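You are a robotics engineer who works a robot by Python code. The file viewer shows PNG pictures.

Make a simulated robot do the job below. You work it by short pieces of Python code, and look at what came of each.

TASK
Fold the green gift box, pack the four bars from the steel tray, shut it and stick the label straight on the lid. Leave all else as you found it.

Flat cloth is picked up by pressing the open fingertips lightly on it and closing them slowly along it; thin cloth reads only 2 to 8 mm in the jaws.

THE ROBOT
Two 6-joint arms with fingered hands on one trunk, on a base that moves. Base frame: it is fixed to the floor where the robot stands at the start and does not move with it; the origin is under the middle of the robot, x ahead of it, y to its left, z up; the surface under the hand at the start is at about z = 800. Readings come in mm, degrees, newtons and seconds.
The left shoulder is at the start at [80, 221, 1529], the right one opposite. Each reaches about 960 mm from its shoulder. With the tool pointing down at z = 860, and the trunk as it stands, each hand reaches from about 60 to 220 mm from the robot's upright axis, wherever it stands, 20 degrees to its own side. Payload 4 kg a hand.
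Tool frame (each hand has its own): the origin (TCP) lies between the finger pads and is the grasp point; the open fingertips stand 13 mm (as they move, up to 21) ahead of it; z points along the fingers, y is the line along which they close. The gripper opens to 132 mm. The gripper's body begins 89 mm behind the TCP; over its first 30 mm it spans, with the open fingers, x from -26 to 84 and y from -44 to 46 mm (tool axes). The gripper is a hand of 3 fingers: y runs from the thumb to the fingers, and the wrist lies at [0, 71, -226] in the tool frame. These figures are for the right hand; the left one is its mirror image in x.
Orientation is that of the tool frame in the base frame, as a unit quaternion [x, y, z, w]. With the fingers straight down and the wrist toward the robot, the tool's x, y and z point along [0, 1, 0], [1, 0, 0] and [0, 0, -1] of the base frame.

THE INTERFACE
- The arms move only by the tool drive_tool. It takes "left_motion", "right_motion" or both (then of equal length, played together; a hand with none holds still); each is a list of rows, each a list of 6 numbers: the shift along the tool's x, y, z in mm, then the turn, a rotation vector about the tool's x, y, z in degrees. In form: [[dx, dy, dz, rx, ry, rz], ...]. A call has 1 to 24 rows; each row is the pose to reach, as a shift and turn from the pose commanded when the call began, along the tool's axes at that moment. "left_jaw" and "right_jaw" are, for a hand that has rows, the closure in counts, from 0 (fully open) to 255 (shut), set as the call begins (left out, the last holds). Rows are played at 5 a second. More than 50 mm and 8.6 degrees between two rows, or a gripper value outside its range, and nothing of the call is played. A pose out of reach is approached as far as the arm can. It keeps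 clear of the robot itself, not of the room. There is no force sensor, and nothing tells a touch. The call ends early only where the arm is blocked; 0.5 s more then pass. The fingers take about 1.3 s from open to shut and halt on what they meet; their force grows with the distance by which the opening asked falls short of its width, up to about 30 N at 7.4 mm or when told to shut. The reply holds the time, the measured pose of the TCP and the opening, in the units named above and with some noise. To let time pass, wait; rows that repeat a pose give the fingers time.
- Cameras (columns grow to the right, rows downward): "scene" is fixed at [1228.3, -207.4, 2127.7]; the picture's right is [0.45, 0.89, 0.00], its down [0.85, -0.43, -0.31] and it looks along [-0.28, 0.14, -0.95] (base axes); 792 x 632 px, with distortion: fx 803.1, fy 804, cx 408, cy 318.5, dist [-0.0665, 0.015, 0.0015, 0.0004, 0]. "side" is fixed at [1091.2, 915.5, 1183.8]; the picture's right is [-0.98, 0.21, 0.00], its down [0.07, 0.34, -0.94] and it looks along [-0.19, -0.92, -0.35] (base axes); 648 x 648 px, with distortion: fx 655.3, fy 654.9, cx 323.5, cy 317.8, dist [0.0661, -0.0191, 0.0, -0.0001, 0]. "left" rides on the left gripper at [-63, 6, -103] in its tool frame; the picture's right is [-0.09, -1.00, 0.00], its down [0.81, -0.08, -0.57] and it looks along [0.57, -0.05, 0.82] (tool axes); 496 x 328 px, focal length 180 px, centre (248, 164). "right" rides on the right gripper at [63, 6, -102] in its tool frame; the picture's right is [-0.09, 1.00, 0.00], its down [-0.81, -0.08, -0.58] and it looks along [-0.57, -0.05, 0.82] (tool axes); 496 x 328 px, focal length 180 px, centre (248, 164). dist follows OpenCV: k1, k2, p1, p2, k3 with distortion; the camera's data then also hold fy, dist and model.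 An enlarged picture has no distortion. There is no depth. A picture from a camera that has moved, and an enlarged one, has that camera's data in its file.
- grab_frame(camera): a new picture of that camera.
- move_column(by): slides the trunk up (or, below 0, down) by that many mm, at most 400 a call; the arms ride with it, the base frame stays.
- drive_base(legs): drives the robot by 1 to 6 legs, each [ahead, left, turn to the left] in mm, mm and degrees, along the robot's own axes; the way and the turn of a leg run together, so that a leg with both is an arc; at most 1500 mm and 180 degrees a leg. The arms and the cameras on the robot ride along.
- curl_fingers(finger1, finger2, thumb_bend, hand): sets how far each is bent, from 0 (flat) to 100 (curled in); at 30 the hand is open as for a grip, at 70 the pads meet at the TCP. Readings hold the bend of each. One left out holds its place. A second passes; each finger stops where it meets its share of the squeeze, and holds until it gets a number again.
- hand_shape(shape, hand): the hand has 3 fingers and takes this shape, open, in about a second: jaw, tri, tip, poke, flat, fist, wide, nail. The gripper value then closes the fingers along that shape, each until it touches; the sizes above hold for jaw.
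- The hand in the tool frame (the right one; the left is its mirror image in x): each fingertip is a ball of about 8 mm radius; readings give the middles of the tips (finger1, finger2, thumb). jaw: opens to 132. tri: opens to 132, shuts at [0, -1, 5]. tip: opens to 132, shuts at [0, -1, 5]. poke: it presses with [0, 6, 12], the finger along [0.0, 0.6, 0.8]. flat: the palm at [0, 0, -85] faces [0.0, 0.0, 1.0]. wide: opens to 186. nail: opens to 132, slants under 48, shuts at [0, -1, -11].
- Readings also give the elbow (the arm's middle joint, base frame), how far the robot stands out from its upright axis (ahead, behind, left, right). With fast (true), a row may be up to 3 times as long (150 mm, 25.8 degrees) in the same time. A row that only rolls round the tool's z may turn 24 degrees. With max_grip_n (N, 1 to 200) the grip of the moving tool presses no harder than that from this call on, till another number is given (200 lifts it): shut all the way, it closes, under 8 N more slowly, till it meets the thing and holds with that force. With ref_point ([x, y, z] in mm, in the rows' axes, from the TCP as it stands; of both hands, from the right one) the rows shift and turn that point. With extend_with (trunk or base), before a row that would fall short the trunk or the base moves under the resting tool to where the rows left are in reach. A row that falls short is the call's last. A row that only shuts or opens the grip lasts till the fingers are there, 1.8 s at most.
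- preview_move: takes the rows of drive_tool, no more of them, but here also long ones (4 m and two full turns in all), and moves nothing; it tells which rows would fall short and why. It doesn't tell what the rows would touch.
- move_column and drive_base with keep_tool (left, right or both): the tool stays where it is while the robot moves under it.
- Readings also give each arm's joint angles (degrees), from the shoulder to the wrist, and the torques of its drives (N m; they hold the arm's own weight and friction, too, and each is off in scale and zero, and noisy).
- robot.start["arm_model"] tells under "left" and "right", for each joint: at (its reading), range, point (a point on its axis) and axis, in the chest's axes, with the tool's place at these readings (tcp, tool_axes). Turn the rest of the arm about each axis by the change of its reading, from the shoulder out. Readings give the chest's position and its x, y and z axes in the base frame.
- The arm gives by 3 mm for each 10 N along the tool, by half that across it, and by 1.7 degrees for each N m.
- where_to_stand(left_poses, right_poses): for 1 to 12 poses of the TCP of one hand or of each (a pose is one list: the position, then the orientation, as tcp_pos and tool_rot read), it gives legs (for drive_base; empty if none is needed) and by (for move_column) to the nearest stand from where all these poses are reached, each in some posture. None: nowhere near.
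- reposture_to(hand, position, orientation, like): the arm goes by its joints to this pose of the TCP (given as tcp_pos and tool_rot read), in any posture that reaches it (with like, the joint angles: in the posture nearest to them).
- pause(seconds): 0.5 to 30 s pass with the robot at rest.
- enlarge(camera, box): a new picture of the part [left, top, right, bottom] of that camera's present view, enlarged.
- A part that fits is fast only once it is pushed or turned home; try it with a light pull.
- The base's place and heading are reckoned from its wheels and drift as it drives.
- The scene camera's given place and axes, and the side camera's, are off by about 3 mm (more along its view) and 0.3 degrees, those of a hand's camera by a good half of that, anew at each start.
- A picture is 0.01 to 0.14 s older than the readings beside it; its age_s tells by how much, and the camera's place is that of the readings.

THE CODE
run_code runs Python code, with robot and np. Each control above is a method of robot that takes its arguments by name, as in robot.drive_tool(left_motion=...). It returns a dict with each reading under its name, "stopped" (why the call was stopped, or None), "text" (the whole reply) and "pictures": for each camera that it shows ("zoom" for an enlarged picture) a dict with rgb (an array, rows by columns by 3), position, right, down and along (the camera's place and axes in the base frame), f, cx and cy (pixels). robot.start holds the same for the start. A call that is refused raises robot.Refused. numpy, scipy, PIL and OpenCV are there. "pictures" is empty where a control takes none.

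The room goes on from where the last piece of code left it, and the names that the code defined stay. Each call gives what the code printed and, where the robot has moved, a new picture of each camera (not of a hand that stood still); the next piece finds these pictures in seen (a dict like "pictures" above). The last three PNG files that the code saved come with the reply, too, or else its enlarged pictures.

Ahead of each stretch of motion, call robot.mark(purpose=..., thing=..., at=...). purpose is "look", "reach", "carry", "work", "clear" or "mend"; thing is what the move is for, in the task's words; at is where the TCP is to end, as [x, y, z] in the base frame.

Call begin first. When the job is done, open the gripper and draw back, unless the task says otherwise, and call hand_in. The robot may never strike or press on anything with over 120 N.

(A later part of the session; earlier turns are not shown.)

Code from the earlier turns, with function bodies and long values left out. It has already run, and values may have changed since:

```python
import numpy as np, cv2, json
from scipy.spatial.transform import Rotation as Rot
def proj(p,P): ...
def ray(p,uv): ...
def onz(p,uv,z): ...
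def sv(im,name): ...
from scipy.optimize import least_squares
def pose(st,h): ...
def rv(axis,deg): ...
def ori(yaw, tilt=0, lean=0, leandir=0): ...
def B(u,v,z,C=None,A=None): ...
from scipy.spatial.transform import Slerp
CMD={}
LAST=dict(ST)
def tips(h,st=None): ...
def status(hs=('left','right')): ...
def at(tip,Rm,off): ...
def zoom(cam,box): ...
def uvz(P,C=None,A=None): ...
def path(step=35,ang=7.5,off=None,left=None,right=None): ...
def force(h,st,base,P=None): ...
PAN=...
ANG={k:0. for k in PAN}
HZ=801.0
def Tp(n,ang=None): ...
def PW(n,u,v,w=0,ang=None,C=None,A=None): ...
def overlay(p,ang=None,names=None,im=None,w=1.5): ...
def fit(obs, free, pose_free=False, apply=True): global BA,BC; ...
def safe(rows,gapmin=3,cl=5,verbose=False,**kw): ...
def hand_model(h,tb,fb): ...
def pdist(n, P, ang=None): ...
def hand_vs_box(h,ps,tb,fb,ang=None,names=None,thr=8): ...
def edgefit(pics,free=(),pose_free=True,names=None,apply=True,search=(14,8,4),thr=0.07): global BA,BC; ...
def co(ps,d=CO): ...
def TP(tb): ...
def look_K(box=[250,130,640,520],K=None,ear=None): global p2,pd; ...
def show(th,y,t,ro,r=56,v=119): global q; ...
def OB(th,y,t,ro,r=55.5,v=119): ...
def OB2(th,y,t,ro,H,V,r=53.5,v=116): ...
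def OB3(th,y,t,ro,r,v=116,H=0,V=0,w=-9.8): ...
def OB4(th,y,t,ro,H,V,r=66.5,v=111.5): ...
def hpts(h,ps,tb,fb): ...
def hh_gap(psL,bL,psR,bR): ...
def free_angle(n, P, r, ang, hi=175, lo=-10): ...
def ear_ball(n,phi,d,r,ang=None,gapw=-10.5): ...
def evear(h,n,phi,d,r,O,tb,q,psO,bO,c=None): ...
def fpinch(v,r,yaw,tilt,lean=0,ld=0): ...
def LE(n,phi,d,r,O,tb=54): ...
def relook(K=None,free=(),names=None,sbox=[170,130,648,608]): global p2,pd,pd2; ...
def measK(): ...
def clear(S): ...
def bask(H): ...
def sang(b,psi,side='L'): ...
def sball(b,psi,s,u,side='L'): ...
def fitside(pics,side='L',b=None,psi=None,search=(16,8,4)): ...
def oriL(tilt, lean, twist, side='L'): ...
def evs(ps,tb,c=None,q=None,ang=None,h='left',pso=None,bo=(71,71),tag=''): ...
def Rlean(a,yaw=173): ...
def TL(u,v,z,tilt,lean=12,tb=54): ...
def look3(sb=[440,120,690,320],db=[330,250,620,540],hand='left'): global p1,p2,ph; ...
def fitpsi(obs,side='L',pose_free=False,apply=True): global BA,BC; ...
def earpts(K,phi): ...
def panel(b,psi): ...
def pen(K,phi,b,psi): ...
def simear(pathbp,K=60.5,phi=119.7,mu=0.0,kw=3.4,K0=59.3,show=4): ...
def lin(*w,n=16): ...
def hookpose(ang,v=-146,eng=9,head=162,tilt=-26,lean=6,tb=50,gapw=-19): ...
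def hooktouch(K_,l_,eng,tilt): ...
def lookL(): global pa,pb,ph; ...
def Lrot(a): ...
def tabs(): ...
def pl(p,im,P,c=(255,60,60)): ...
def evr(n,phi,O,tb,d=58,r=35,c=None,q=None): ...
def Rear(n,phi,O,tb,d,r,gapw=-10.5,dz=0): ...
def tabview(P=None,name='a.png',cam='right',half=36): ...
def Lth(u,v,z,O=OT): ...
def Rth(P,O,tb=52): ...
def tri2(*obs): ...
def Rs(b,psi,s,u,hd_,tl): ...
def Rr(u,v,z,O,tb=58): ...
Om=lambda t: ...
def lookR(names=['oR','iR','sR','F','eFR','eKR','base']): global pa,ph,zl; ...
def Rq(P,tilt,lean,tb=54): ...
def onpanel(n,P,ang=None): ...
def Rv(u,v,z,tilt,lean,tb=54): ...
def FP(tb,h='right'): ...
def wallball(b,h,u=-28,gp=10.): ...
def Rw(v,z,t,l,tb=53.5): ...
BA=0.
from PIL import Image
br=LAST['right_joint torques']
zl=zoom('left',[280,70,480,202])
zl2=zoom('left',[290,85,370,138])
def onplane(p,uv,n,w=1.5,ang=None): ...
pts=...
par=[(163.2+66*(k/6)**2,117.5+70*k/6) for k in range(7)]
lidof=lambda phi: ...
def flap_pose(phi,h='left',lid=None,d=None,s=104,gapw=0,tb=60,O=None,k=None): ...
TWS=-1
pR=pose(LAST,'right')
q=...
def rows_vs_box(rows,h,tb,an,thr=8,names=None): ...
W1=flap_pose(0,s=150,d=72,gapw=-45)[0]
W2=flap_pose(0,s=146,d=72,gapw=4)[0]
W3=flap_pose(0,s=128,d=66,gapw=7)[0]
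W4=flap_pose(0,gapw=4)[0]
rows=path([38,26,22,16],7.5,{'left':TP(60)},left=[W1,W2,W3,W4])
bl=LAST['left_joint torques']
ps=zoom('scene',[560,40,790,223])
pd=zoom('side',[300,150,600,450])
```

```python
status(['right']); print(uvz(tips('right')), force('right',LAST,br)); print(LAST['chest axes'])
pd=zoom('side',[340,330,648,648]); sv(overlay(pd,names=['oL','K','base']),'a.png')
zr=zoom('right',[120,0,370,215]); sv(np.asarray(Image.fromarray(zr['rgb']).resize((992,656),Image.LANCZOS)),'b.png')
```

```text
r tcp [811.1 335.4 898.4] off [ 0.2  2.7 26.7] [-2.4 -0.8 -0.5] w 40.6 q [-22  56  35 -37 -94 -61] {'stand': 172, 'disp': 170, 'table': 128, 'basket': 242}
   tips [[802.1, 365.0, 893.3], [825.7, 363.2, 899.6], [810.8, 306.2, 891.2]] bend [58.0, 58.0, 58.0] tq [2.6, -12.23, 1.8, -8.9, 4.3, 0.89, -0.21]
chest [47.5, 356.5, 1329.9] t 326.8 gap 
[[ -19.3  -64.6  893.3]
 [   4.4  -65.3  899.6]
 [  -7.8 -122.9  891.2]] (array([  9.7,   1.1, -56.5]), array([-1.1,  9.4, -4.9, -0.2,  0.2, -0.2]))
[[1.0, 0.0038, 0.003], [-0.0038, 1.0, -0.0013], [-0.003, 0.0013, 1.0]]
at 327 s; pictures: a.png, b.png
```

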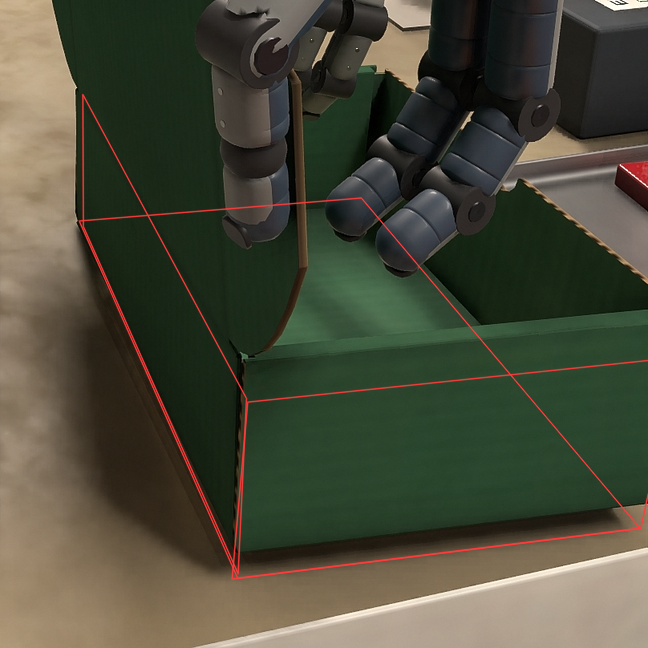

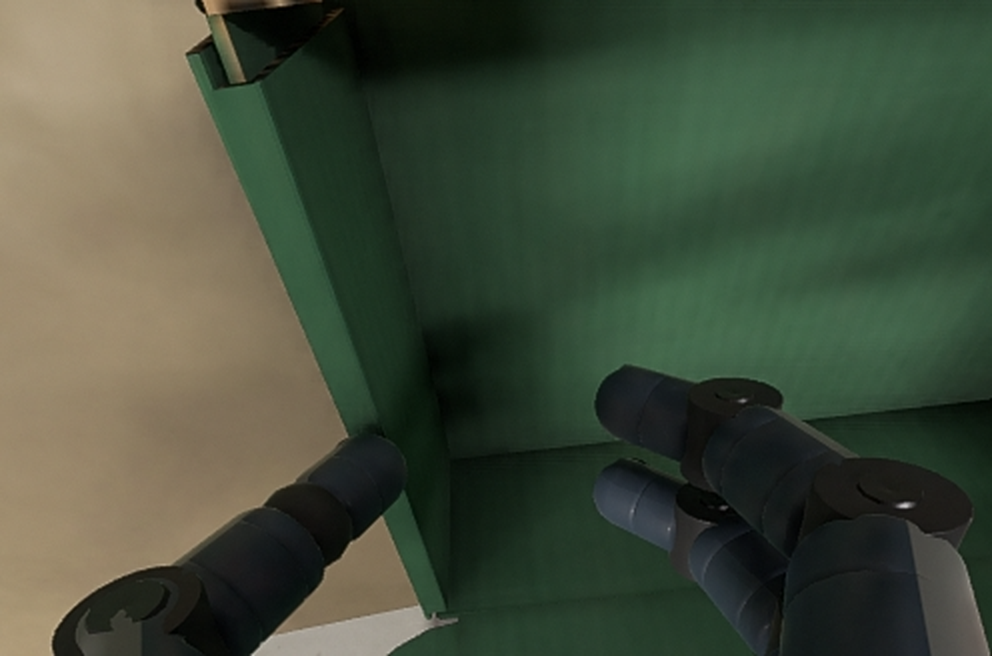

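```python
LO=np.array([3.5,-.5,-2.5]); R0=CMD['right']
Rb=lambda dy,dz=6: (R0[0]+np.array([0,dy,dz]),R0[1])
phis=[0,5,10,16,22,28,35,42,50,60,70]
Lr=[co(flap_pose(p)[0],LO) for p in phis]; Rr=[Rb(float(np.interp(p,[0,5,35,70],[3,4,4.5,7])),float(np.interp(p,[0,10],[2,5]))) for p in phis]
robot.mark(purpose='work',thing='left dust flap of the gift box: fold it in',at=Lr[-1][0].round().tolist())
r=safe({'left':Lr,'right':Rr},cl=-20); status(); print(force('left',LAST,bl),force('right',LAST,br))
an=flap_pose(70)[1]; print(onpanel('dL',tips('left'),an), uvz(tips('right'))[2])
ps=zoom('scene',[520,60,790,275]); pd=zoom('side',[250,140,648,648])
sv(overlay(ps,ang=an,names=['dL','lid','tuck','base']),'a.png'); sv(overlay(pd,ang=an,names=['dL','lid','base']),'b.png')
```

```text
rows 11 {'err': 0, 'gap': 60, 'dq': 6, 'stand': 171, 'disp': 158, 'table': 105, 'basket': 120}
l tcp [854.8 554.7 991. ] off [-5.7  1.4  4.4] [ 0.2 -0.6  0.4] w 32.7 q [  -4   43   72  -25  -72 -123] {'stand': 432, 'disp': 304, 'table': 201, 'basket': 158}
   tips [[832.0, 544.0, 979.2], [848.5, 527.2, 987.9], [873.3, 573.7, 989.6]] bend [60.0, 60.0, 60.0] tq [-2.47, 13.89, -4.32, 5.38, 1.08, 0.49, -0.05]
r tcp [810.9 338.3 900. ] off [-0.  -1.4 23.3] [-2.8 -0.7 -0.3] w 42.7 q [-22  57  34 -37 -94 -61] {'stand': 175, 'disp': 173, 'table': 128, 'basket': 239}
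   tips [[801.7, 367.8, 894.7], [825.4, 366.1, 901.0], [810.3, 306.9, 893.8]] bend [58.0, 58.0, 56.0] tq [-5.28, -5.05, 1.65, -6.47, 6.63, 1.65, -0.29]
chest [48.9, 356.9, 1330.3] t 330.1 gap 45
(array([-3.3, -5. ,  0.3]), array([-1.7,  0.6, -0.4, -0.1,  0.1, -0.1])) (array([  6.5,  12.6, -49.7]), array([-1.6,  7.7, -4.2, -0.2,  0.2, -0.2]))
[[251.7 -11.9  32.6]
 [261.9 -32.8  41.9]
 [265.6 -37.5 -10.4]] [  -8.3 -122.2  893.8]
at 330 s; pictures: scene, right, left, side, a.png, b.png
```

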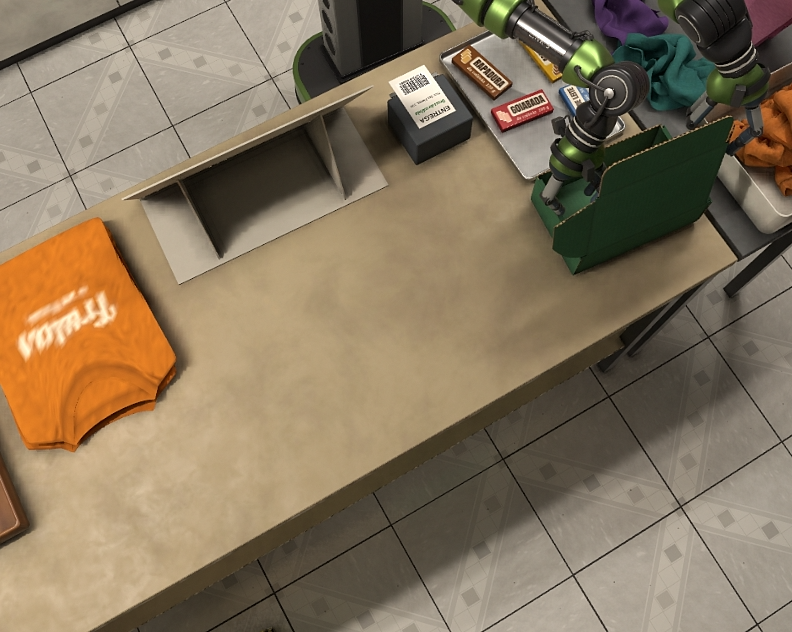

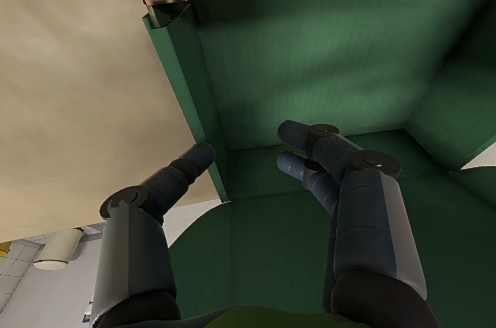

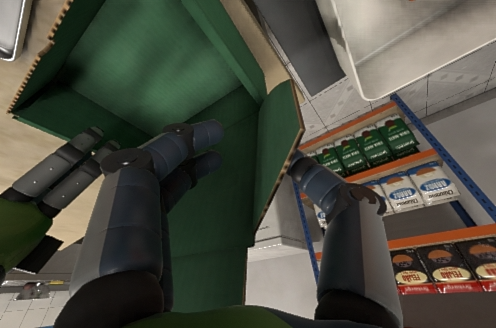

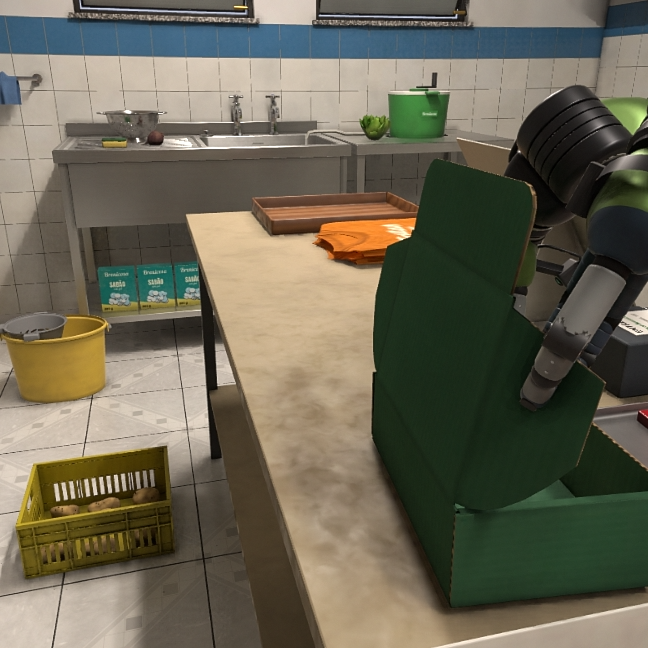

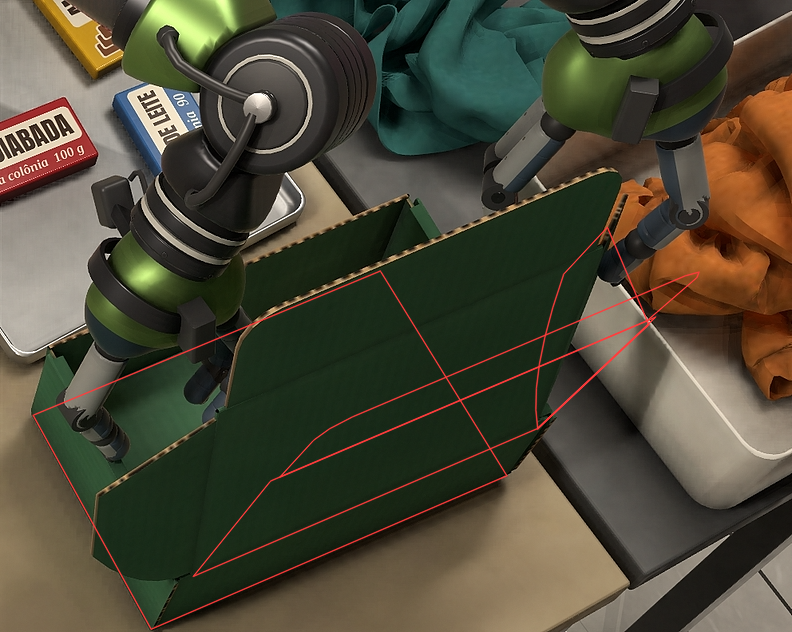

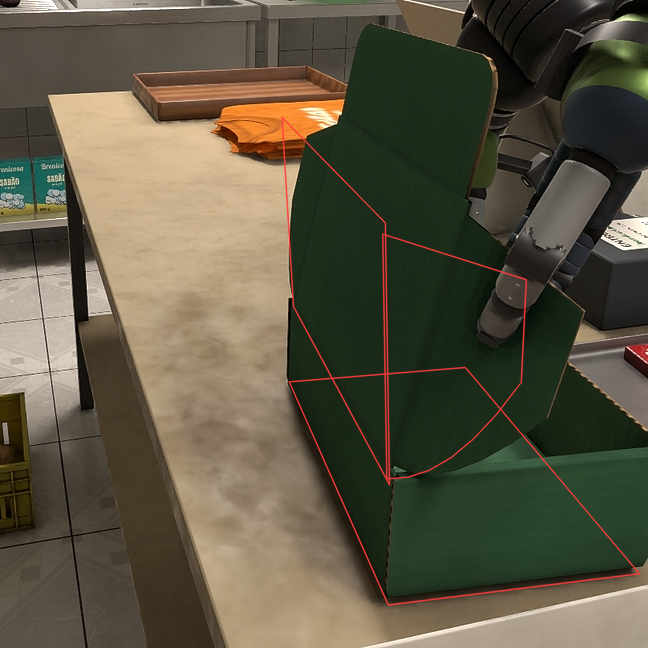

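```python
zl=zoom('left',[200,60,380,179]); sv(np.asarray(Image.fromarray(zl['rgb']).resize((992,656),Image.LANCZOS)),'c.png')
obs=[(pd,np.array([584,311.]),'dL',288.5,187.5,-1.5),(pd,np.array([549,416.]),'dL',229.2,187.5,-1.5),(pd,np.array([468,197.]),'lid',320,117.5,-1.5),(pd,np.array([337,120.]),'lid',320,-117.5,-1.5),(ps,np.array([96,496.]),'dR',288.5,-187.5,-1.5),(ps,np.array([220,408.]),'lid',320,-117.5,-1.5)]
ANG.update(lid=15,dL=55); fit(obs,['lid','dL'])
print(onpanel('dL',tips('left')))
sv(overlay(pd,names=['dL','lid','tuck']),'b.png'); sv(overlay(ps,names=['dL','lid','tuck','dR']),'a.png')
```

```text
{'lid': np.float64(14.4), 'dL': np.float64(73.9)} [] res [ 2.   1.4  0.1 -2.2  0.9 13.9  1.8 -1.   5.2 -0.3  4.1  2.1]
[[274.4 -40.2  18.1]
 [279.2 -62.6  28.2]
 [276.1 -71.  -23.8]]
at 331 s; pictures: c.png, b.png, a.png
```

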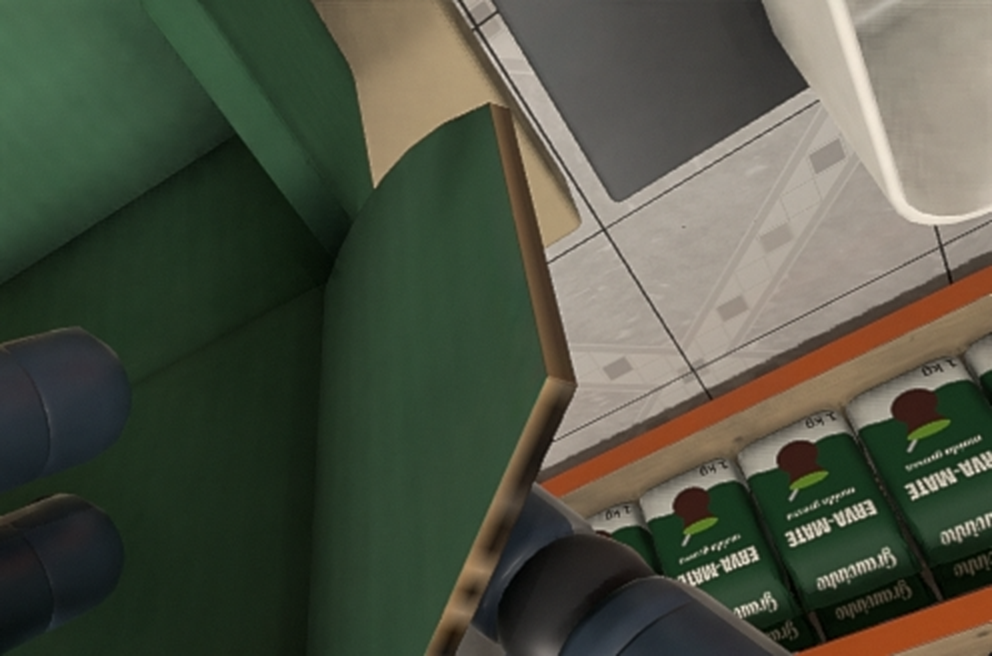

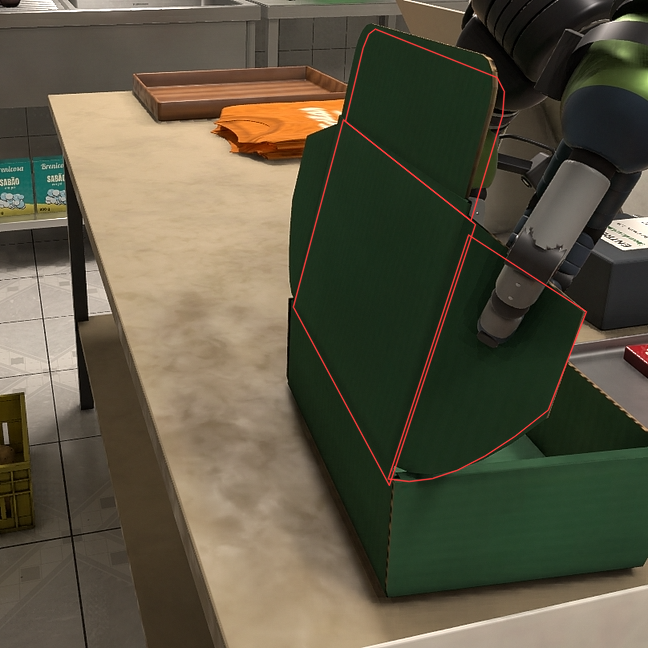

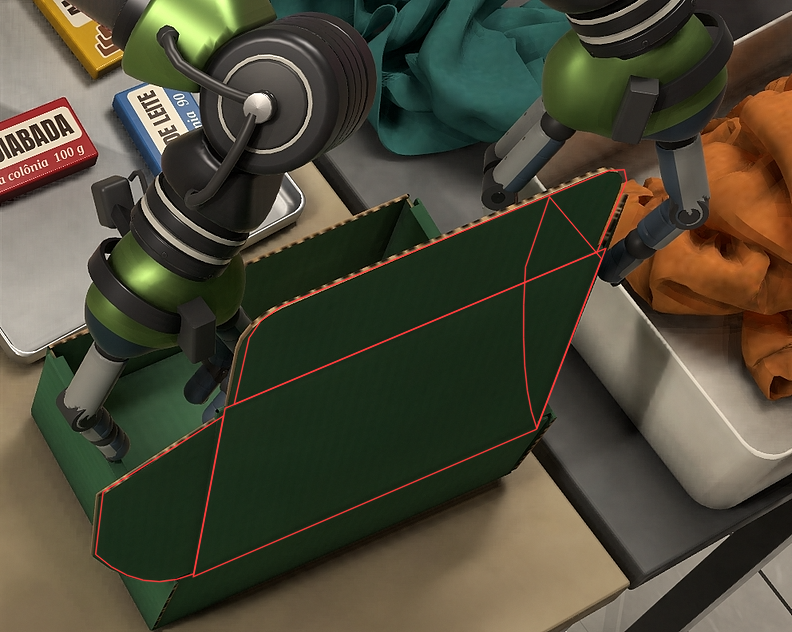

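```python
def PWt(n,u,v,w,an,tilt,C=None,A=None):
    Rm,t=Tp(n,an); q=Rm@np.array([u,v,w],float)+t; pv=np.array([0,-129.5*np.sign(tilt or 1),-1.5]); q=rv(np.array([1.,0,0]),tilt)@(q-pv)+pv; return B(q[0],q[1],HZ+q[2],C,A)
def fitt(obs,free,t0=2):
    def f(x):
        an={**ANG,**dict(zip(free,x))}
        return np.concatenate([(proj(p,PWt(n,u,v,w,an,x[-1]))[0]-uv)*np.linalg.norm(PWt(n,u,v,w,an,x[-1])-p['position'])/p['f'] for p,uv,n,u,v,w in obs])
    r=least_squares(f,np.array([ANG[k] for k in free]+[t0],float)); print(dict(zip(free,r.x.round(1))),'tilt',r.x[-1].round(2),r.fun.round(1)); ANG.update(dict(zip(free,r.x))); return r.x[-1]
obs2=obs+[(zl,np.array([560,380.])/2,'dL',288.5,187.5,0),(zl,np.array([498,104.])/2,'dL',229.2,187.5,0),(pd,np.array([386,597.]),'base',82.5,129.5,-1.5)]
T=fitt(obs2,['lid','dL'])
def untilt(P,tilt):
    q=uvz(np.atleast_2d(P)); q[:,2]-=HZ; pv=np.array([0,-129.5*np.sign(tilt or 1),-1.5]); q=(q-pv)@rv(np.array([1.,0,0]),tilt)+pv; return np.array([B(a,b,c+HZ) for a,b,c in q])
print(onpanel('dL',untilt(tips('left'),T))+[-160,213.3-117.5,0])
```

```text
{'lid': np.float64(15.1), 'dL': np.float64(40.5)} tilt 1.87 [-0.4  2.2 -3.4  4.   0.2  3.8  1.4 -2.8 -2.1  2.  -3.9  3.5 -2.6  1.7 -1.9  3.1  0.4  1.5]
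[[107.2  41.2  42.3]
 [112.3  17.   38. ]
 [107.4  38.8  -9.7]]
at 331 s; pictures: none, as the robot has not moved
```

```python
def Oflap(k,h='left'):
    sg=1 if h=='left' else -1
    O0=ori(-162*sg+np.degrees(BA),-19); O1=oriL(22,26,12*sg,'L' if sg>0 else 'R')
    return Slerp([0,1],Rot.from_matrix([O0,O1]))(float(np.interp(k,[0,15,125,150],[0,0,1,1]))).as_matrix()
def fp2(phi,lid,d,k,s=107,h='left',tilt=1.9,gapw=0,tb=60):
    sg=1 if h=='left' else -1; n='dL' if h=='left' else 'dR'; an={**ANG,n:phi,'lid':lid}
    return at(PWt(n,160+s,sg*(117.5+d),-9.7-gapw,an,tilt*sg),Oflap(k,h),TP(tb)),an
LO=np.array([5.5,-1.5,-4.])
print(fp2(40.5,15.1,38.8,70)[0][0]+LO,CMD['left'][0])
sch=[(50,14,38.5,77),(60,13,38,84),(70,11.5,37.5,91),(80,10.5,37,98),(90,10,37,105),(98,9,40,112),(105,8,45,118),(110,5,50,125)]
q=None
for s_ in sch:
    ps_,an=fp2(*s_); q=evs(ps_,60,q=q,ang=an,bo=(58,58),tag=f'{s_} {uvz((ps_[0]+ps_[1]@TP(60))[None])[0].round()}')
```

```text
[860.9 553.8 986.6] [860.5 553.3 986.6]
(50, 14, 38.5, 77) [ 39. 144. 989.] e0.0 [  -4   44   71  -25  -75 -119] [ 737  538 1198] [432, 305, 203, 160] gap 46 64 {'thumb/dL': -4}
(60, 13, 38, 84) [ 36. 139. 989.] e0.0 [  -4   44   72  -24  -77 -115] [ 736  536 1200] [431, 305, 203, 160] gap 45 63 {'thumb/dL': -5}
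(70, 11.5, 37.5, 91) [ 35. 133. 989.] e0.0 [  -4   44   71  -24  -79 -110] [ 737  534 1202] [430, 305, 205, 162] gap 45 62 {'thumb/dL': -6}
(80, 10.5, 37, 98) [ 34. 127. 989.] e0.0 [  -5   44   71  -24  -81 -106] [ 738  532 1204] [429, 305, 206, 164] gap 44 61 {'thumb/dL': -6}
(90, 10, 37, 105) [ 32. 121. 989.] e0.0 [  -5   45   71  -24  -83 -102] [ 738  529 1205] [427, 304, 207, 165] gap 43 59 {'thumb/dL': -6}
(98, 9, 40, 112) [ 30. 115. 989.] e0.0 [ -5  45  71 -23 -85 -97] [ 738  527 1207] [426, 304, 207, 165] gap 42 59 {'thumb/dL': -7}
(105, 8, 45, 118) [ 27. 109. 990.] e0.0 [ -5  44  72 -22 -87 -94] [ 735  524 1208] [424, 302, 206, 164] gap 41 57 {'thumb/dL': -6}
(110, 5, 50, 125) [ 28. 103. 992.] e0.0 [ -5  45  72 -21 -89 -89] [ 737  523 1211] [423, 303, 209, 167] gap 42 57 {'thumb/dL': -6}
at 331 s; pictures: none, as the robot has not moved
```

```python
def thumb_on(ps_,an,n='dL',h='left',tb=60,tilt=1.9):
    L=hand_model(h,tb,tb)['thumb']; P=np.array([c for c,r in L])@ps_[1].T+ps_[0]; rr=np.array([r for c,r in L]); P=untilt(P,tilt)
    q=onpanel(n,P,an)+[-160,213.3-117.5,0]; print(np.c_[q,rr,pdist(n,P,an)[0]-rr].round(0).astype(int).tolist())
thumb_on(pose(LAST,'left'),ANG)
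for s_ in (sch[0],sch[4],sch[7]):
    ps_,an=fp2(*s_); thumb_on(ps_,an)
```

```text
[[108, 39, -9, 8, -1], [116, 42, -15, 8, 5], [125, 45, -22, 8, 12], [133, 48, -28, 8, 18], [142, 51, -34, 8, 25], [151, 54, -40, 8, 33], [151, 54, -40, 12, 30], [166, 55, -33, 10, 34], [181, 57, -26, 10, 41], [196, 59, -19, 10, 52]]
[[107, 38, -10, 8, 0], [115, 41, -16, 8, 6], [124, 44, -23, 8, 13], [132, 46, -30, 8, 20], [140, 49, -37, 8, 27], [148, 52, -43, 8, 35], [148, 52, -43, 12, 32], [164, 55, -37, 10, 35], [179, 57, -30, 10, 42], [194, 60, -24, 10, 53]]
[[107, 37, -10, 8, 0], [114, 37, -18, 8, 8], [121, 38, -27, 8, 17], [128, 38, -35, 8, 25], [135, 38, -43, 8, 33], [142, 39, -52, 8, 42], [142, 39, -52, 12, 39], [158, 45, -49, 10, 42], [173, 52, -47, 10, 48], [188, 58, -45, 10, 58]]
[[107, 50, -10, 8, 0], [113, 49, -19, 8, 9], [119, 49, -28, 8, 18], [124, 48, -38, 8, 28], [130, 47, -47, 8, 37], [136, 47, -56, 8, 46], [136, 47, -56, 12, 43], [151, 54, -57, 10, 48], [166, 61, -58, 10, 55], [181, 69, -59, 10, 66]]
at 331 s; pictures: none, as the robot has not moved
```

```python
Lr=[co(fp2(*s_)[0],LO) for s_ in sch]; Rr=[Rb(d,5) for d in (8,8.7,9.4,10,10.6,11,11.3,11.5)]
robot.mark(purpose='work',thing='left dust flap of the gift box: fold it in',at=Lr[-1][0].round().tolist())
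r=safe({'left':Lr,'right':Rr},cl=-20); status(); print(force('left',LAST,bl),force('right',LAST,br))
an=fp2(*sch[-1])[1]
def overlay_t(p,an,tilt,names):
    im=np.asarray(p['rgb']).astype(np.uint8).copy()
    for n in names:
        uv=proj(p,[PWt(n,u,v,0,an,tilt) for u,v in PAN[n][3]]); cv2.polylines(im,[np.round(uv*8).astype(np.int32)],True,(255,60,60),1,cv2.LINE_AA,3)
    return im
pd=zoom('side',[250,140,648,648]); zl=zoom('left',[150,40,390,199])
sv(overlay_t(pd,an,1.9,['dL','lid','base']),'b.png'); sv(np.asarray(Image.fromarray(overlay_t(zl,an,1.9,['dL','sL'])).resize((992,656),Image.LANCZOS)),'c.png')
```

```text
rows 8 {'err': 0, 'gap': 54, 'dq': 4, 'stand': 173, 'disp': 161, 'table': 108, 'basket': 162}
l tcp [ 850.8  504.9 1001.8] off [-4.4 -1.6  3.4] [ 0.3 -0.2  0.2] w 31.0 q [ -6  44  72 -22 -88 -89] {'stand': 419, 'disp': 300, 'table': 209, 'basket': 168}
   tips [[836.5, 481.3, 997.9], [858.2, 478.8, 1010.3], [857.9, 525.9, 991.6]] bend [60.0, 60.0, 61.0] tq [-0.53, 14.92, -3.83, 5.33, 0.59, 0.82, -0.15]
r tcp [812.  338.  900.1] off [ 1.1 -6.2 23.4] [-2.8 -0.7 -0.4] w 40.7 q [-22  57  32 -37 -94 -60] {'stand': 176, 'disp': 174, 'table': 129, 'basket': 239}
   tips [[802.9, 367.5, 894.8], [826.5, 365.8, 901.1], [811.5, 308.7, 893.4]] bend [58.0, 58.0, 57.0] tq [-10.16, -1.77, 1.71, -5.83, 8.11, 2.77, -0.31]
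chest [49.0, 354.0, 1331.6] t 332.8 gap 39
(array([-0.9, -2.6,  0.2]), array([-1.9,  0.3, -0.2, -0.1,  0.1, -0.1])) (array([  7.6,  20.5, -49.4]), array([-1.8,  6.3, -3.6, -0.2,  0.2, -0.2]))
at 333 s; pictures: scene, left, side, b.png, c.png
```

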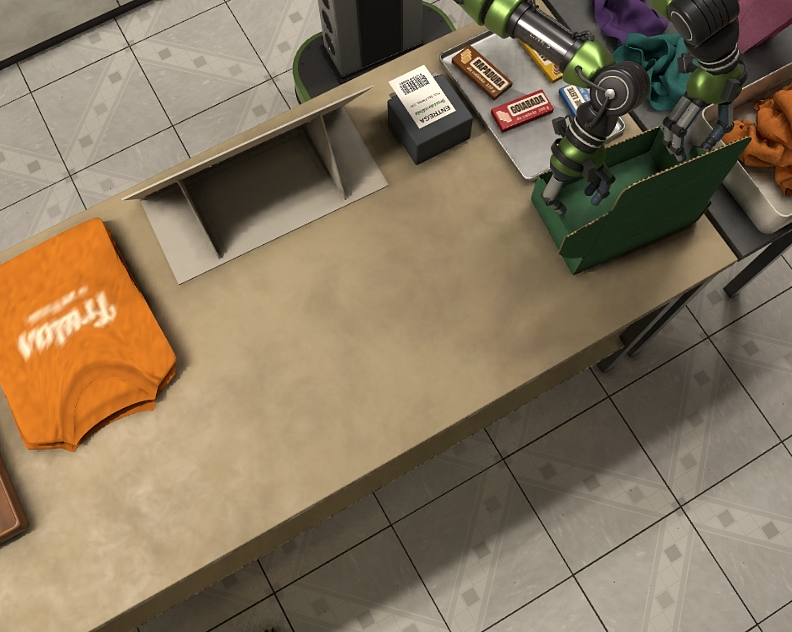

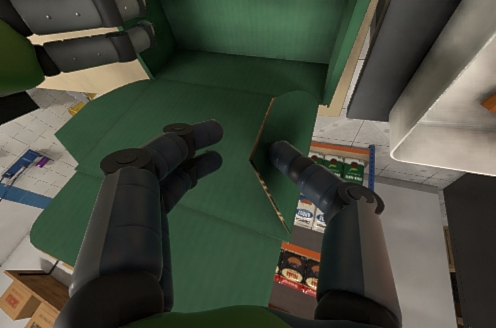

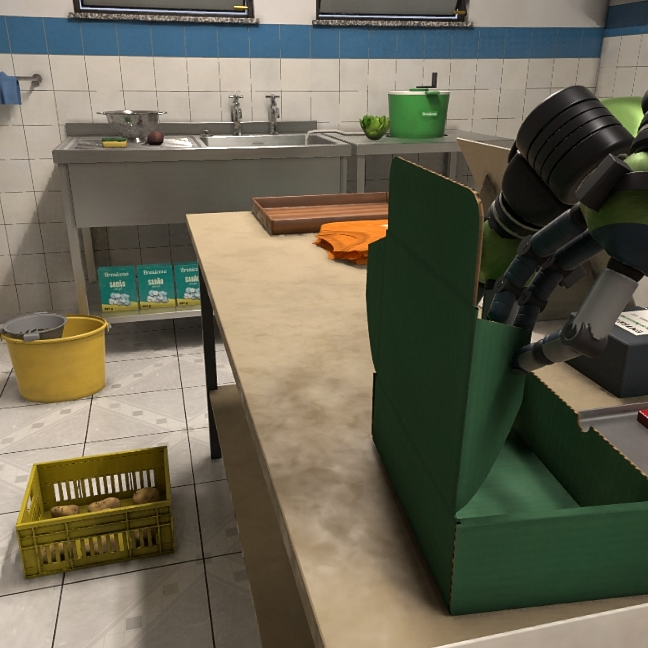

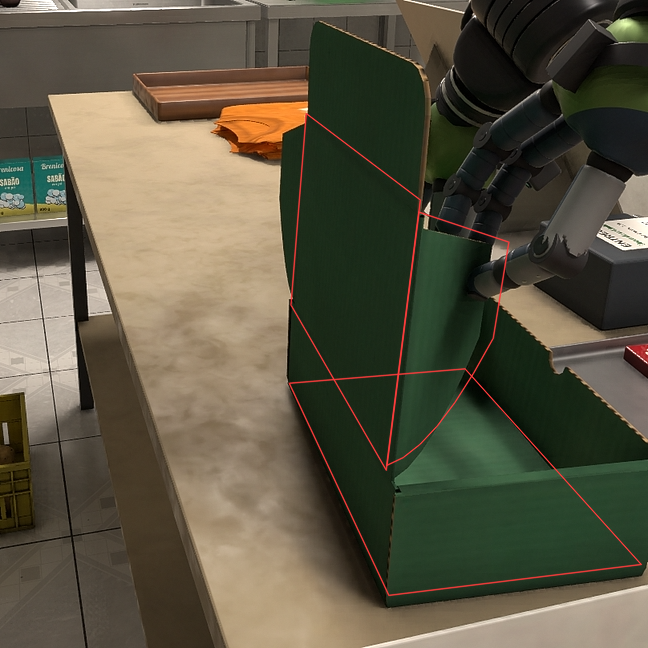

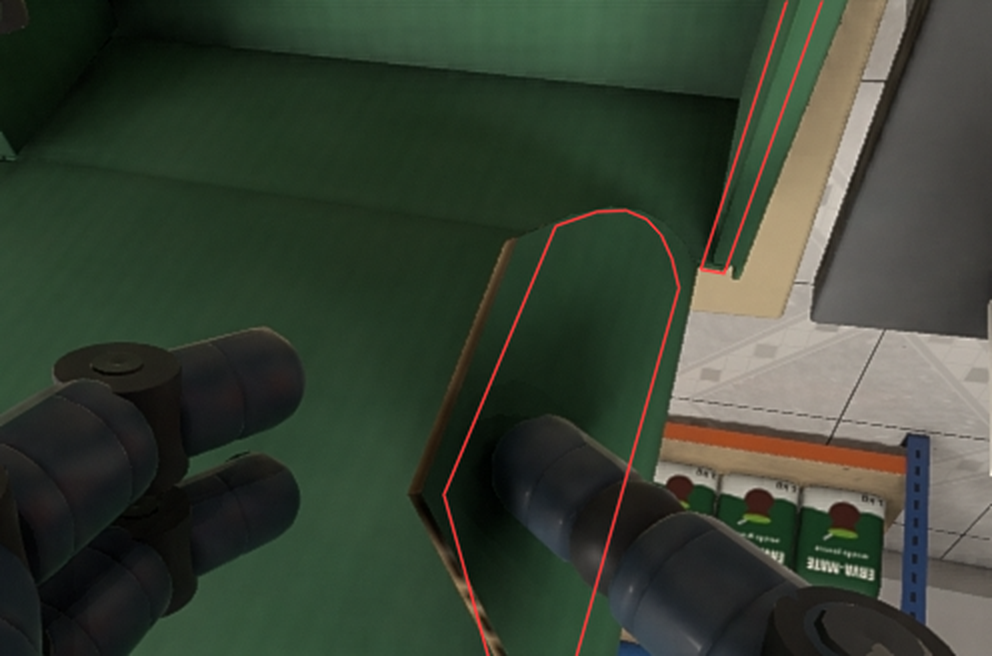

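```python
obs=[(zl,np.array([417,495.])/2,'dL',288.5,187.5,0),(zl,np.array([508,242.])/2,'dL',229.2,187.5,0),(pd,np.array([491,238.]),'dL',288.5,187.5,-1.5),(pd,np.array([420,221.]),'lid',320,117.5,-1.5),(pd,np.array([305,120.]),'lid',320,-117.5,-1.5),(pd,np.array([386,605.]),'base',82.5,129.5,-1.5)]
ANG.update(lid=3,dL=120); T=fitt(obs,['lid','dL'],0.3)
thumb_on(pose(LAST,'left'),ANG,tilt=0); print(uvz(tips('left')))
```

```text
{'lid': np.float64(4.2), 'dL': np.float64(122.1)} tilt 0.48 [-1.8 -1.6  0.  -1.8 -0.7  4.3 -1.8 -3.3 -1.6 -4.   0.   1.8]
[[114, 52, -12, 8, 2], [120, 49, -21, 8, 11], [126, 47, -30, 8, 20], [132, 45, -39, 8, 29], [138, 42, -48, 8, 38], [144, 40, -56, 8, 47], [144, 40, -56, 12, 44], [159, 47, -58, 10, 51], [174, 55, -60, 10, 60], [189, 63, -63, 10, 72]]
[[   9.5   53.3  997.9]
 [  31.3   51.8 1010.3]
 [  28.9   98.7  991.6]]
at 333 s; pictures: none, as the robot has not moved
```

```python
p_now=fp2(122,4.2,52,125,s=113,tilt=0,gapw=2)[0]; LO=CMD['left'][0]-p_now[0]; print(LO)
sch=[(127,1,52,125),(131,-3,52,125),(135,-7,52,125),(139,-12,52,125)]
Lr=[co(fp2(*s_,s=113,tilt=0,gapw=2)[0],LO) for s_ in sch]; Rr=[Rb(d,5) for d in (10.5,10,9.5,9)]
q=None
for s_ in sch:
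    ps_,an=fp2(*s_,s=113,tilt=0); q=evs(ps_,60,q=q,ang=an,bo=(58,58),tag=f'{s_} {uvz((ps_[0]+ps_[1]@TP(60))[None])[0].round()}')
robot.mark(purpose='work',thing='left dust flap of the gift box: crease it past square',at=Lr[-1][0].round().tolist())
r=safe({'left':Lr,'right':Rr},cl=-20); status(); print(force('left',LAST,bl),force('right',LAST,br))
pd=zoom('side',[250,140,648,648]); zl=zoom('left',[150,40,390,199])
sv(overlay_t(pd,an,0,['dL','lid','base']),'b.png'); sv(np.asarray(Image.fromarray(overlay_t(zl,an,0,['dL','sL'])).resize((992,656),Image.LANCZOS)),'c.png')
```

```text
[ 4.4  1.9 -2.9]
(127, 1, 52, 125) [ 38.  94. 994.] e0.0 [ -6  47  68 -22 -87 -88] [ 747  513 1213] [417, 305, 220, 179] gap 36 50 {'thumb/dL': 0}
(131, -3, 52, 125) [ 48.  91. 996.] e0.0 [ -6  49  65 -22 -86 -87] [ 757  509 1216] [415, 310, 230, 189] gap 36 48 {'thumb/dL': 0}
(135, -7, 52, 125) [ 58.  88. 998.] e0.0 [ -6  51  61 -22 -85 -87] [ 767  506 1218] [413, 315, 239, 197] gap 36 47 {'thumb/dL': 0}
(139, -12, 52, 125) [  71.   85. 1000.] e0.0 [ -7  53  57 -22 -83 -86] [ 779  502 1219] [413, 324, 240, 200] gap 37 46 {'thumb/dL': 0}
rows 4 {'err': 0, 'gap': 55, 'dq': 5, 'stand': 174, 'disp': 162, 'table': 108, 'basket': 180}
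l tcp [ 888.3  490.8 1010.2] off [-6.4  0.1  2.8] [ 0.3 -0.2  0.2] w 33.4 q [ -7  52  59 -23 -84 -86] {'stand': 414, 'disp': 321, 'table': 240, 'basket': 198}
   tips [[874.0, 467.2, 1006.3], [895.7, 464.7, 1018.7], [896.8, 513.3, 1000.0]] bend [60.0, 60.0, 59.0] tq [-0.94, 15.13, -3.83, 5.84, 0.32, 0.76, -0.13]
r tcp [813.  338.1 896.6] off [ 2.1 -3.6 19.9] [-1.9 -0.6 -0.2] w 34.8 q [-22  57  34 -36 -94 -60] {'stand': 174, 'disp': 173, 'table': 127, 'basket': 238}
   tips [[803.8, 367.7, 891.8], [827.4, 365.9, 898.0], [812.2, 319.5, 893.5]] bend [58.0, 58.0, 62.0] tq [-6.75, -0.71, 1.69, -5.15, 5.97, 1.31, -0.46]
chest [49.8, 356.0, 1331.1] t 334.2 gap 41
(array([-1.7, -1.7,  1.3]), array([-1. ,  0.7, -0.3, -0.1,  0.1, -0.1])) (array([  4.5,  14.6, -43.4]), array([-1.7,  7. , -3.8, -0.2,  0.2, -0.1]))
at 334 s; pictures: scene, right, left, side, b.png, c.png
```

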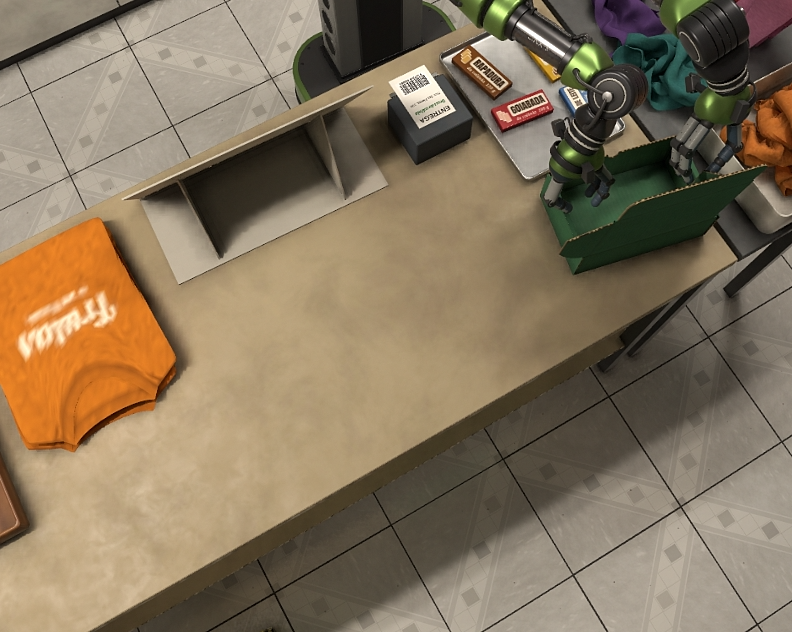

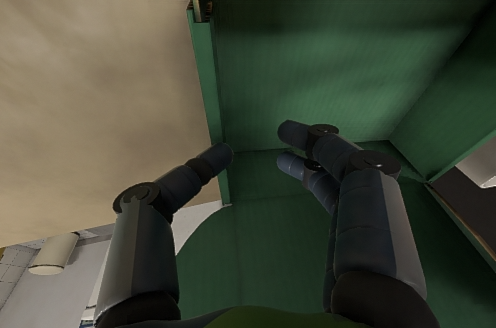

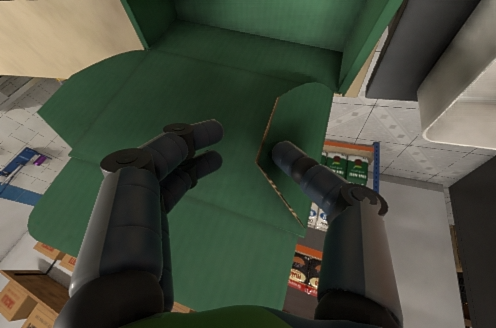

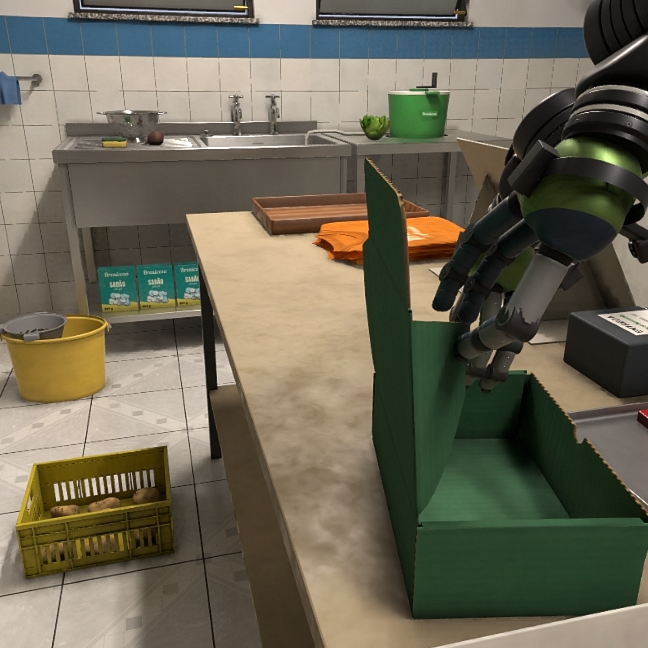

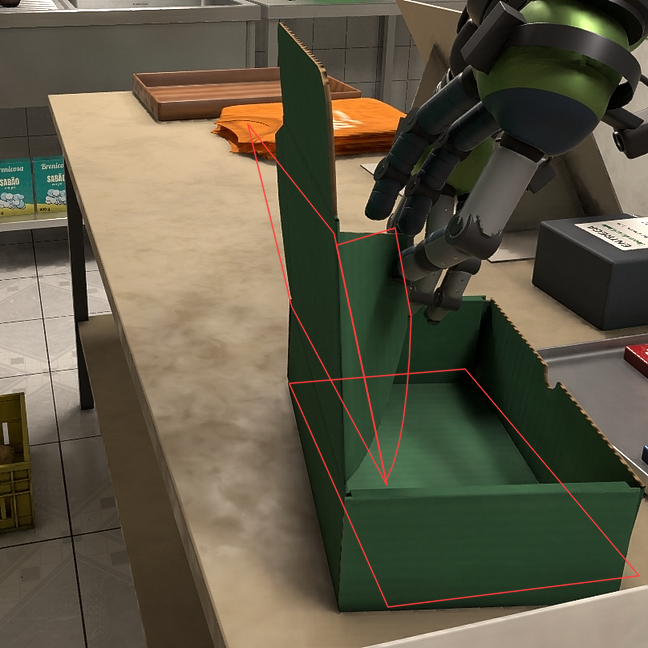

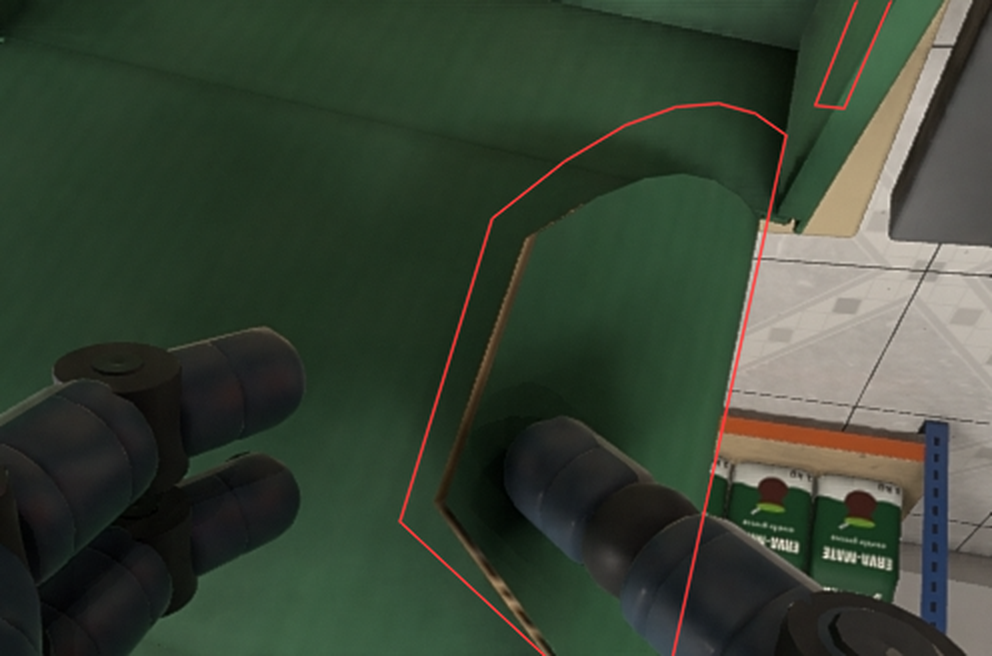

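```python
ps=zoom('scene',[490,70,790,310])
obs=[(zl,np.array([441,503.])/2,'dL',288.5,187.5,0),(zl,np.array([528,237.])/2,'dL',229.2,187.5,0),(pd,np.array([338,611.]),'base',82.5,129.5,-1.5),(pd,np.array([337,221.]),'lid',320,117.5,-1.5),(pd,np.array([288,379.]),'base',82.5,-129.5,-1.5),(pd,np.array([642,488.]),'oL',-82.5,208.5,-1.5)]
ANG.update(lid=-3,dL=128); fit(obs,['lid','dL'],pose_free=True)
edgefit([ps,pd],free=('lid','tuck','dR'),pose_free=True,names=['lid','tuck','dR','base','oL','F'],apply=False)
thumb_on(pose(LAST,'left'),ANG,tilt=0); print(uvz(tips('left')),uvz(tips('right')))
sv(overlay(ps),'a.png'); sv(overlay(pd),'b.png')
print([B(u,v,0).round()[:2] for u in (-82,82) for v in (-129,129)])
```

```text
{'lid': np.float64(-2.1), 'dL': np.float64(136.2)} [13.8  7.1 -6.3] res [-1.5 -1.9 -0.4 -3.1  1.4  1.6 -2.6  0.8  0.1  3.7 -1.8  1.1]
box [838.2 435.7] -9.053637465279733
{'lid': np.float64(-0.9), 'tuck': np.float64(-3.9), 'dR': np.float64(-0.6)} [1.5 0.2 0.1] med 0.81 {'lid': 55, 'tuck': 43, 'dR': 18, 'base': 115, 'oL': 46, 'F': 64}
[[117, 56, -12, 8, 2], [123, 53, -21, 8, 11], [128, 50, -30, 8, 20], [134, 47, -39, 8, 29], [140, 44, -48, 8, 38], [145, 41, -57, 8, 47], [145, 41, -57, 12, 44], [159, 49, -61, 10, 53], [173, 57, -65, 10, 64], [187, 66, -69, 10, 77]]
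[[  30.4   36.7 1006.3]
 [  52.2   37.7 1018.7]
 [  45.7   85.8 1000. ]] [[ -23.2  -72.6  891.8]
 [   0.4  -70.6  898. ]
 [  -7.4 -118.8  893.5]]
[array([737., 321.]), array([777., 576.]), array([899., 295.]), array([939., 550.])]
at 334 s; pictures: a.png, b.png
```

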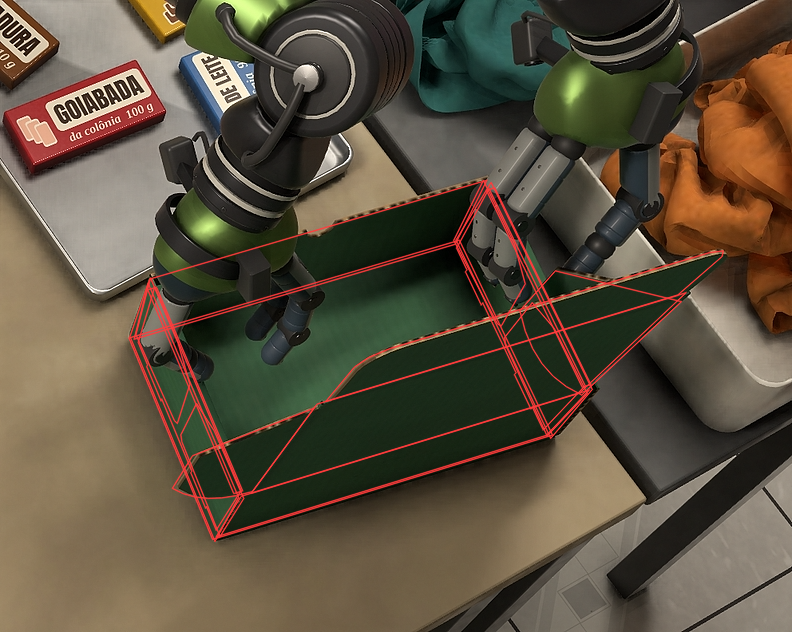

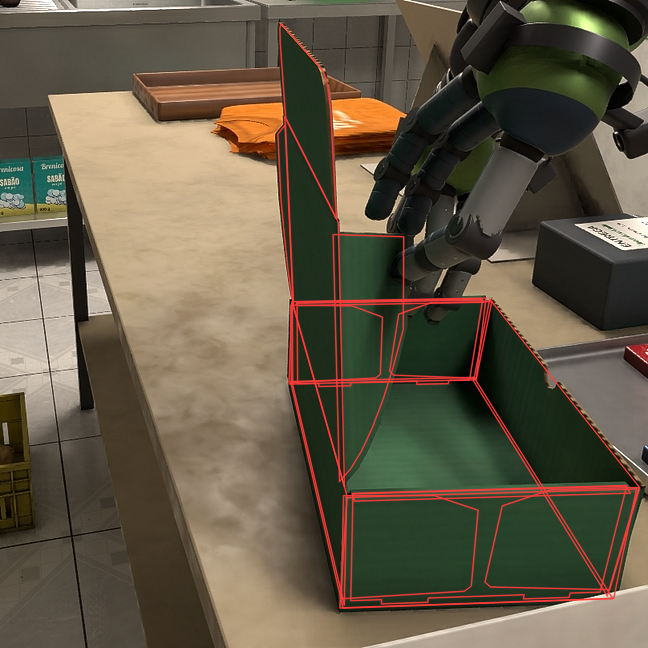

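```python
BC=np.array([839.,435.8]); BA=np.radians(-9.0); ANG.update(lid=-1.5,tuck=-2)
Ocur=CMD['left'][1]
def fp3(phi,lid,d,O,s=116,h='left',gapw=0,tb=60):
    sg=1 if h=='left' else -1; n='dL' if h=='left' else 'dR'; an={**ANG,n:phi,'lid':lid}
    return at(PW(n,160+s,sg*(117.5+d),-9.7-gapw,an),O,TP(tb)),an
LO=CMD['left'][0]-fp3(136,-2,56,Ocur,gapw=2)[0][0]; print(LO)
sch=[(128,0,56),(118,1,56),(106,1,56),(94,0,56),(84,0,56),(76,0,58),(70,0,62)]
Lr=[co(fp3(*s_,Ocur,gapw=2)[0],LO) for s_ in sch]; Rr=[Rb(d,z) for d,z in zip((8,7,6,5,4.5,4,4),(5,5,5,6,8,11,14))]
for s_,p_ in zip(sch,Lr): evs(p_,60,ang=fp3(*s_,Ocur)[1],bo=(58,58),tag=str(s_))
robot.mark(purpose='clear',thing='left dust flap of the gift box',at=Lr[-1][0].round().tolist())
r=safe({'left':Lr,'right':Rr},cl=-20); status(); print(force('left',LAST,bl),force('right',LAST,br))
pd=zoom('side',[250,140,648,648]); zl=zoom('left',[100,20,340,179]); ps=zoom('scene',[490,70,790,310]); an={**ANG,'dL':82}
sv(overlay(ps,ang=an,names=['dL','lid','tuck','base','dR']),'a.png');sv(overlay(pd,ang=an,names=['dL','lid','base']),'b.png'); sv(np.asarray(Image.fromarray(overlay(zl,ang=an,names=['dL','sL'])).resize((992,656),Image.LANCZOS)),'c.png')
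```

```text
[ 5.8 -0.  -1.9]
(128, 0, 56) e0.0 [ -6  52  59 -22 -83 -86] [ 776  513 1215] [419, 323, 236, 190] gap 44 57 {'thumb/dL': -1}
(118, 1, 56) e0.0 [ -5  51  60 -21 -84 -88] [ 771  523 1214] [425, 323, 235, 185] gap 50 64 {'thumb/dL': 0}
(106, 1, 56) e0.0 [ -4  51  61 -21 -84 -89] [ 771  535 1214] [432, 327, 235, 179] gap 59 74 {'thumb/dL': 1}
(94, 0, 56) e0.0 [ -3  51  60 -20 -83 -89] [ 775  547 1215] [438, 334, 236, 176] gap 69 84 {'thumb/dL': 2}
(84, 0, 56) e0.0 [ -2  52  58 -20 -82 -90] [ 779  556 1215] [442, 339, 236, 172] gap 77 93 {'thumb/dL': 3}
(76, 0, 58) e0.0 [ -1  53  57 -20 -81 -90] [ 781  564 1215] [445, 344, 236, 170] gap 83 100 {'thumb/dL': 4}
(70, 0, 62) e0.0 [ -1  53  57 -19 -81 -91] [ 782  571 1215] [449, 347, 236, 168] gap 89 106 {'thumb/dL': 5}
rows 7 {'err': 0, 'gap': 60, 'dq': 4, 'stand': 168, 'disp': 161, 'table': 108, 'basket': 168}
l tcp [ 890.7  558.5 1006.8] off [-3.2  2.5  0.6] [-0.  -0.1  0.2] w 33.3 q [ -1  51  62 -20 -83 -91] {'stand': 447, 'disp': 338, 'table': 237, 'basket': 168}
   tips [[876.4, 534.9, 1003.1], [898.1, 532.5, 1015.4], [899.1, 580.9, 996.5]] bend [60.0, 59.0, 60.0] tq [-0.11, 14.15, -4.01, 5.16, -0.01, 0.74, -0.2]
r tcp [809.9 337.4 882.9] off [-1.   0.7 -2.8] [-0.1  0.2  0.3] w 39.1 q [-21  54  38 -34 -94 -62] {'stand': 163, 'disp': 162, 'table': 114, 'basket': 238}
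   tips [[800.4, 367.0, 879.2], [824.1, 365.3, 885.0], [809.9, 309.6, 874.8]] bend [58.0, 58.0, 58.0] tq [1.03, 31.89, 1.73, 3.84, -0.53, -0.01, 0.09]
chest [55.6, 356.1, 1330.1] t 337.0 gap 102
(array([-1. , -0.5, -0.3]), array([-0.8,  0.7, -0.3, -0.1,  0.1, -0.1])) (array([ 0.3, -0.1, -1.7]), array([-0.2, -0.3,  0.1, -0. ,  0. , -0. ]))
at 337 s; pictures: scene, right, left, side, a.png, b.png, c.png
```

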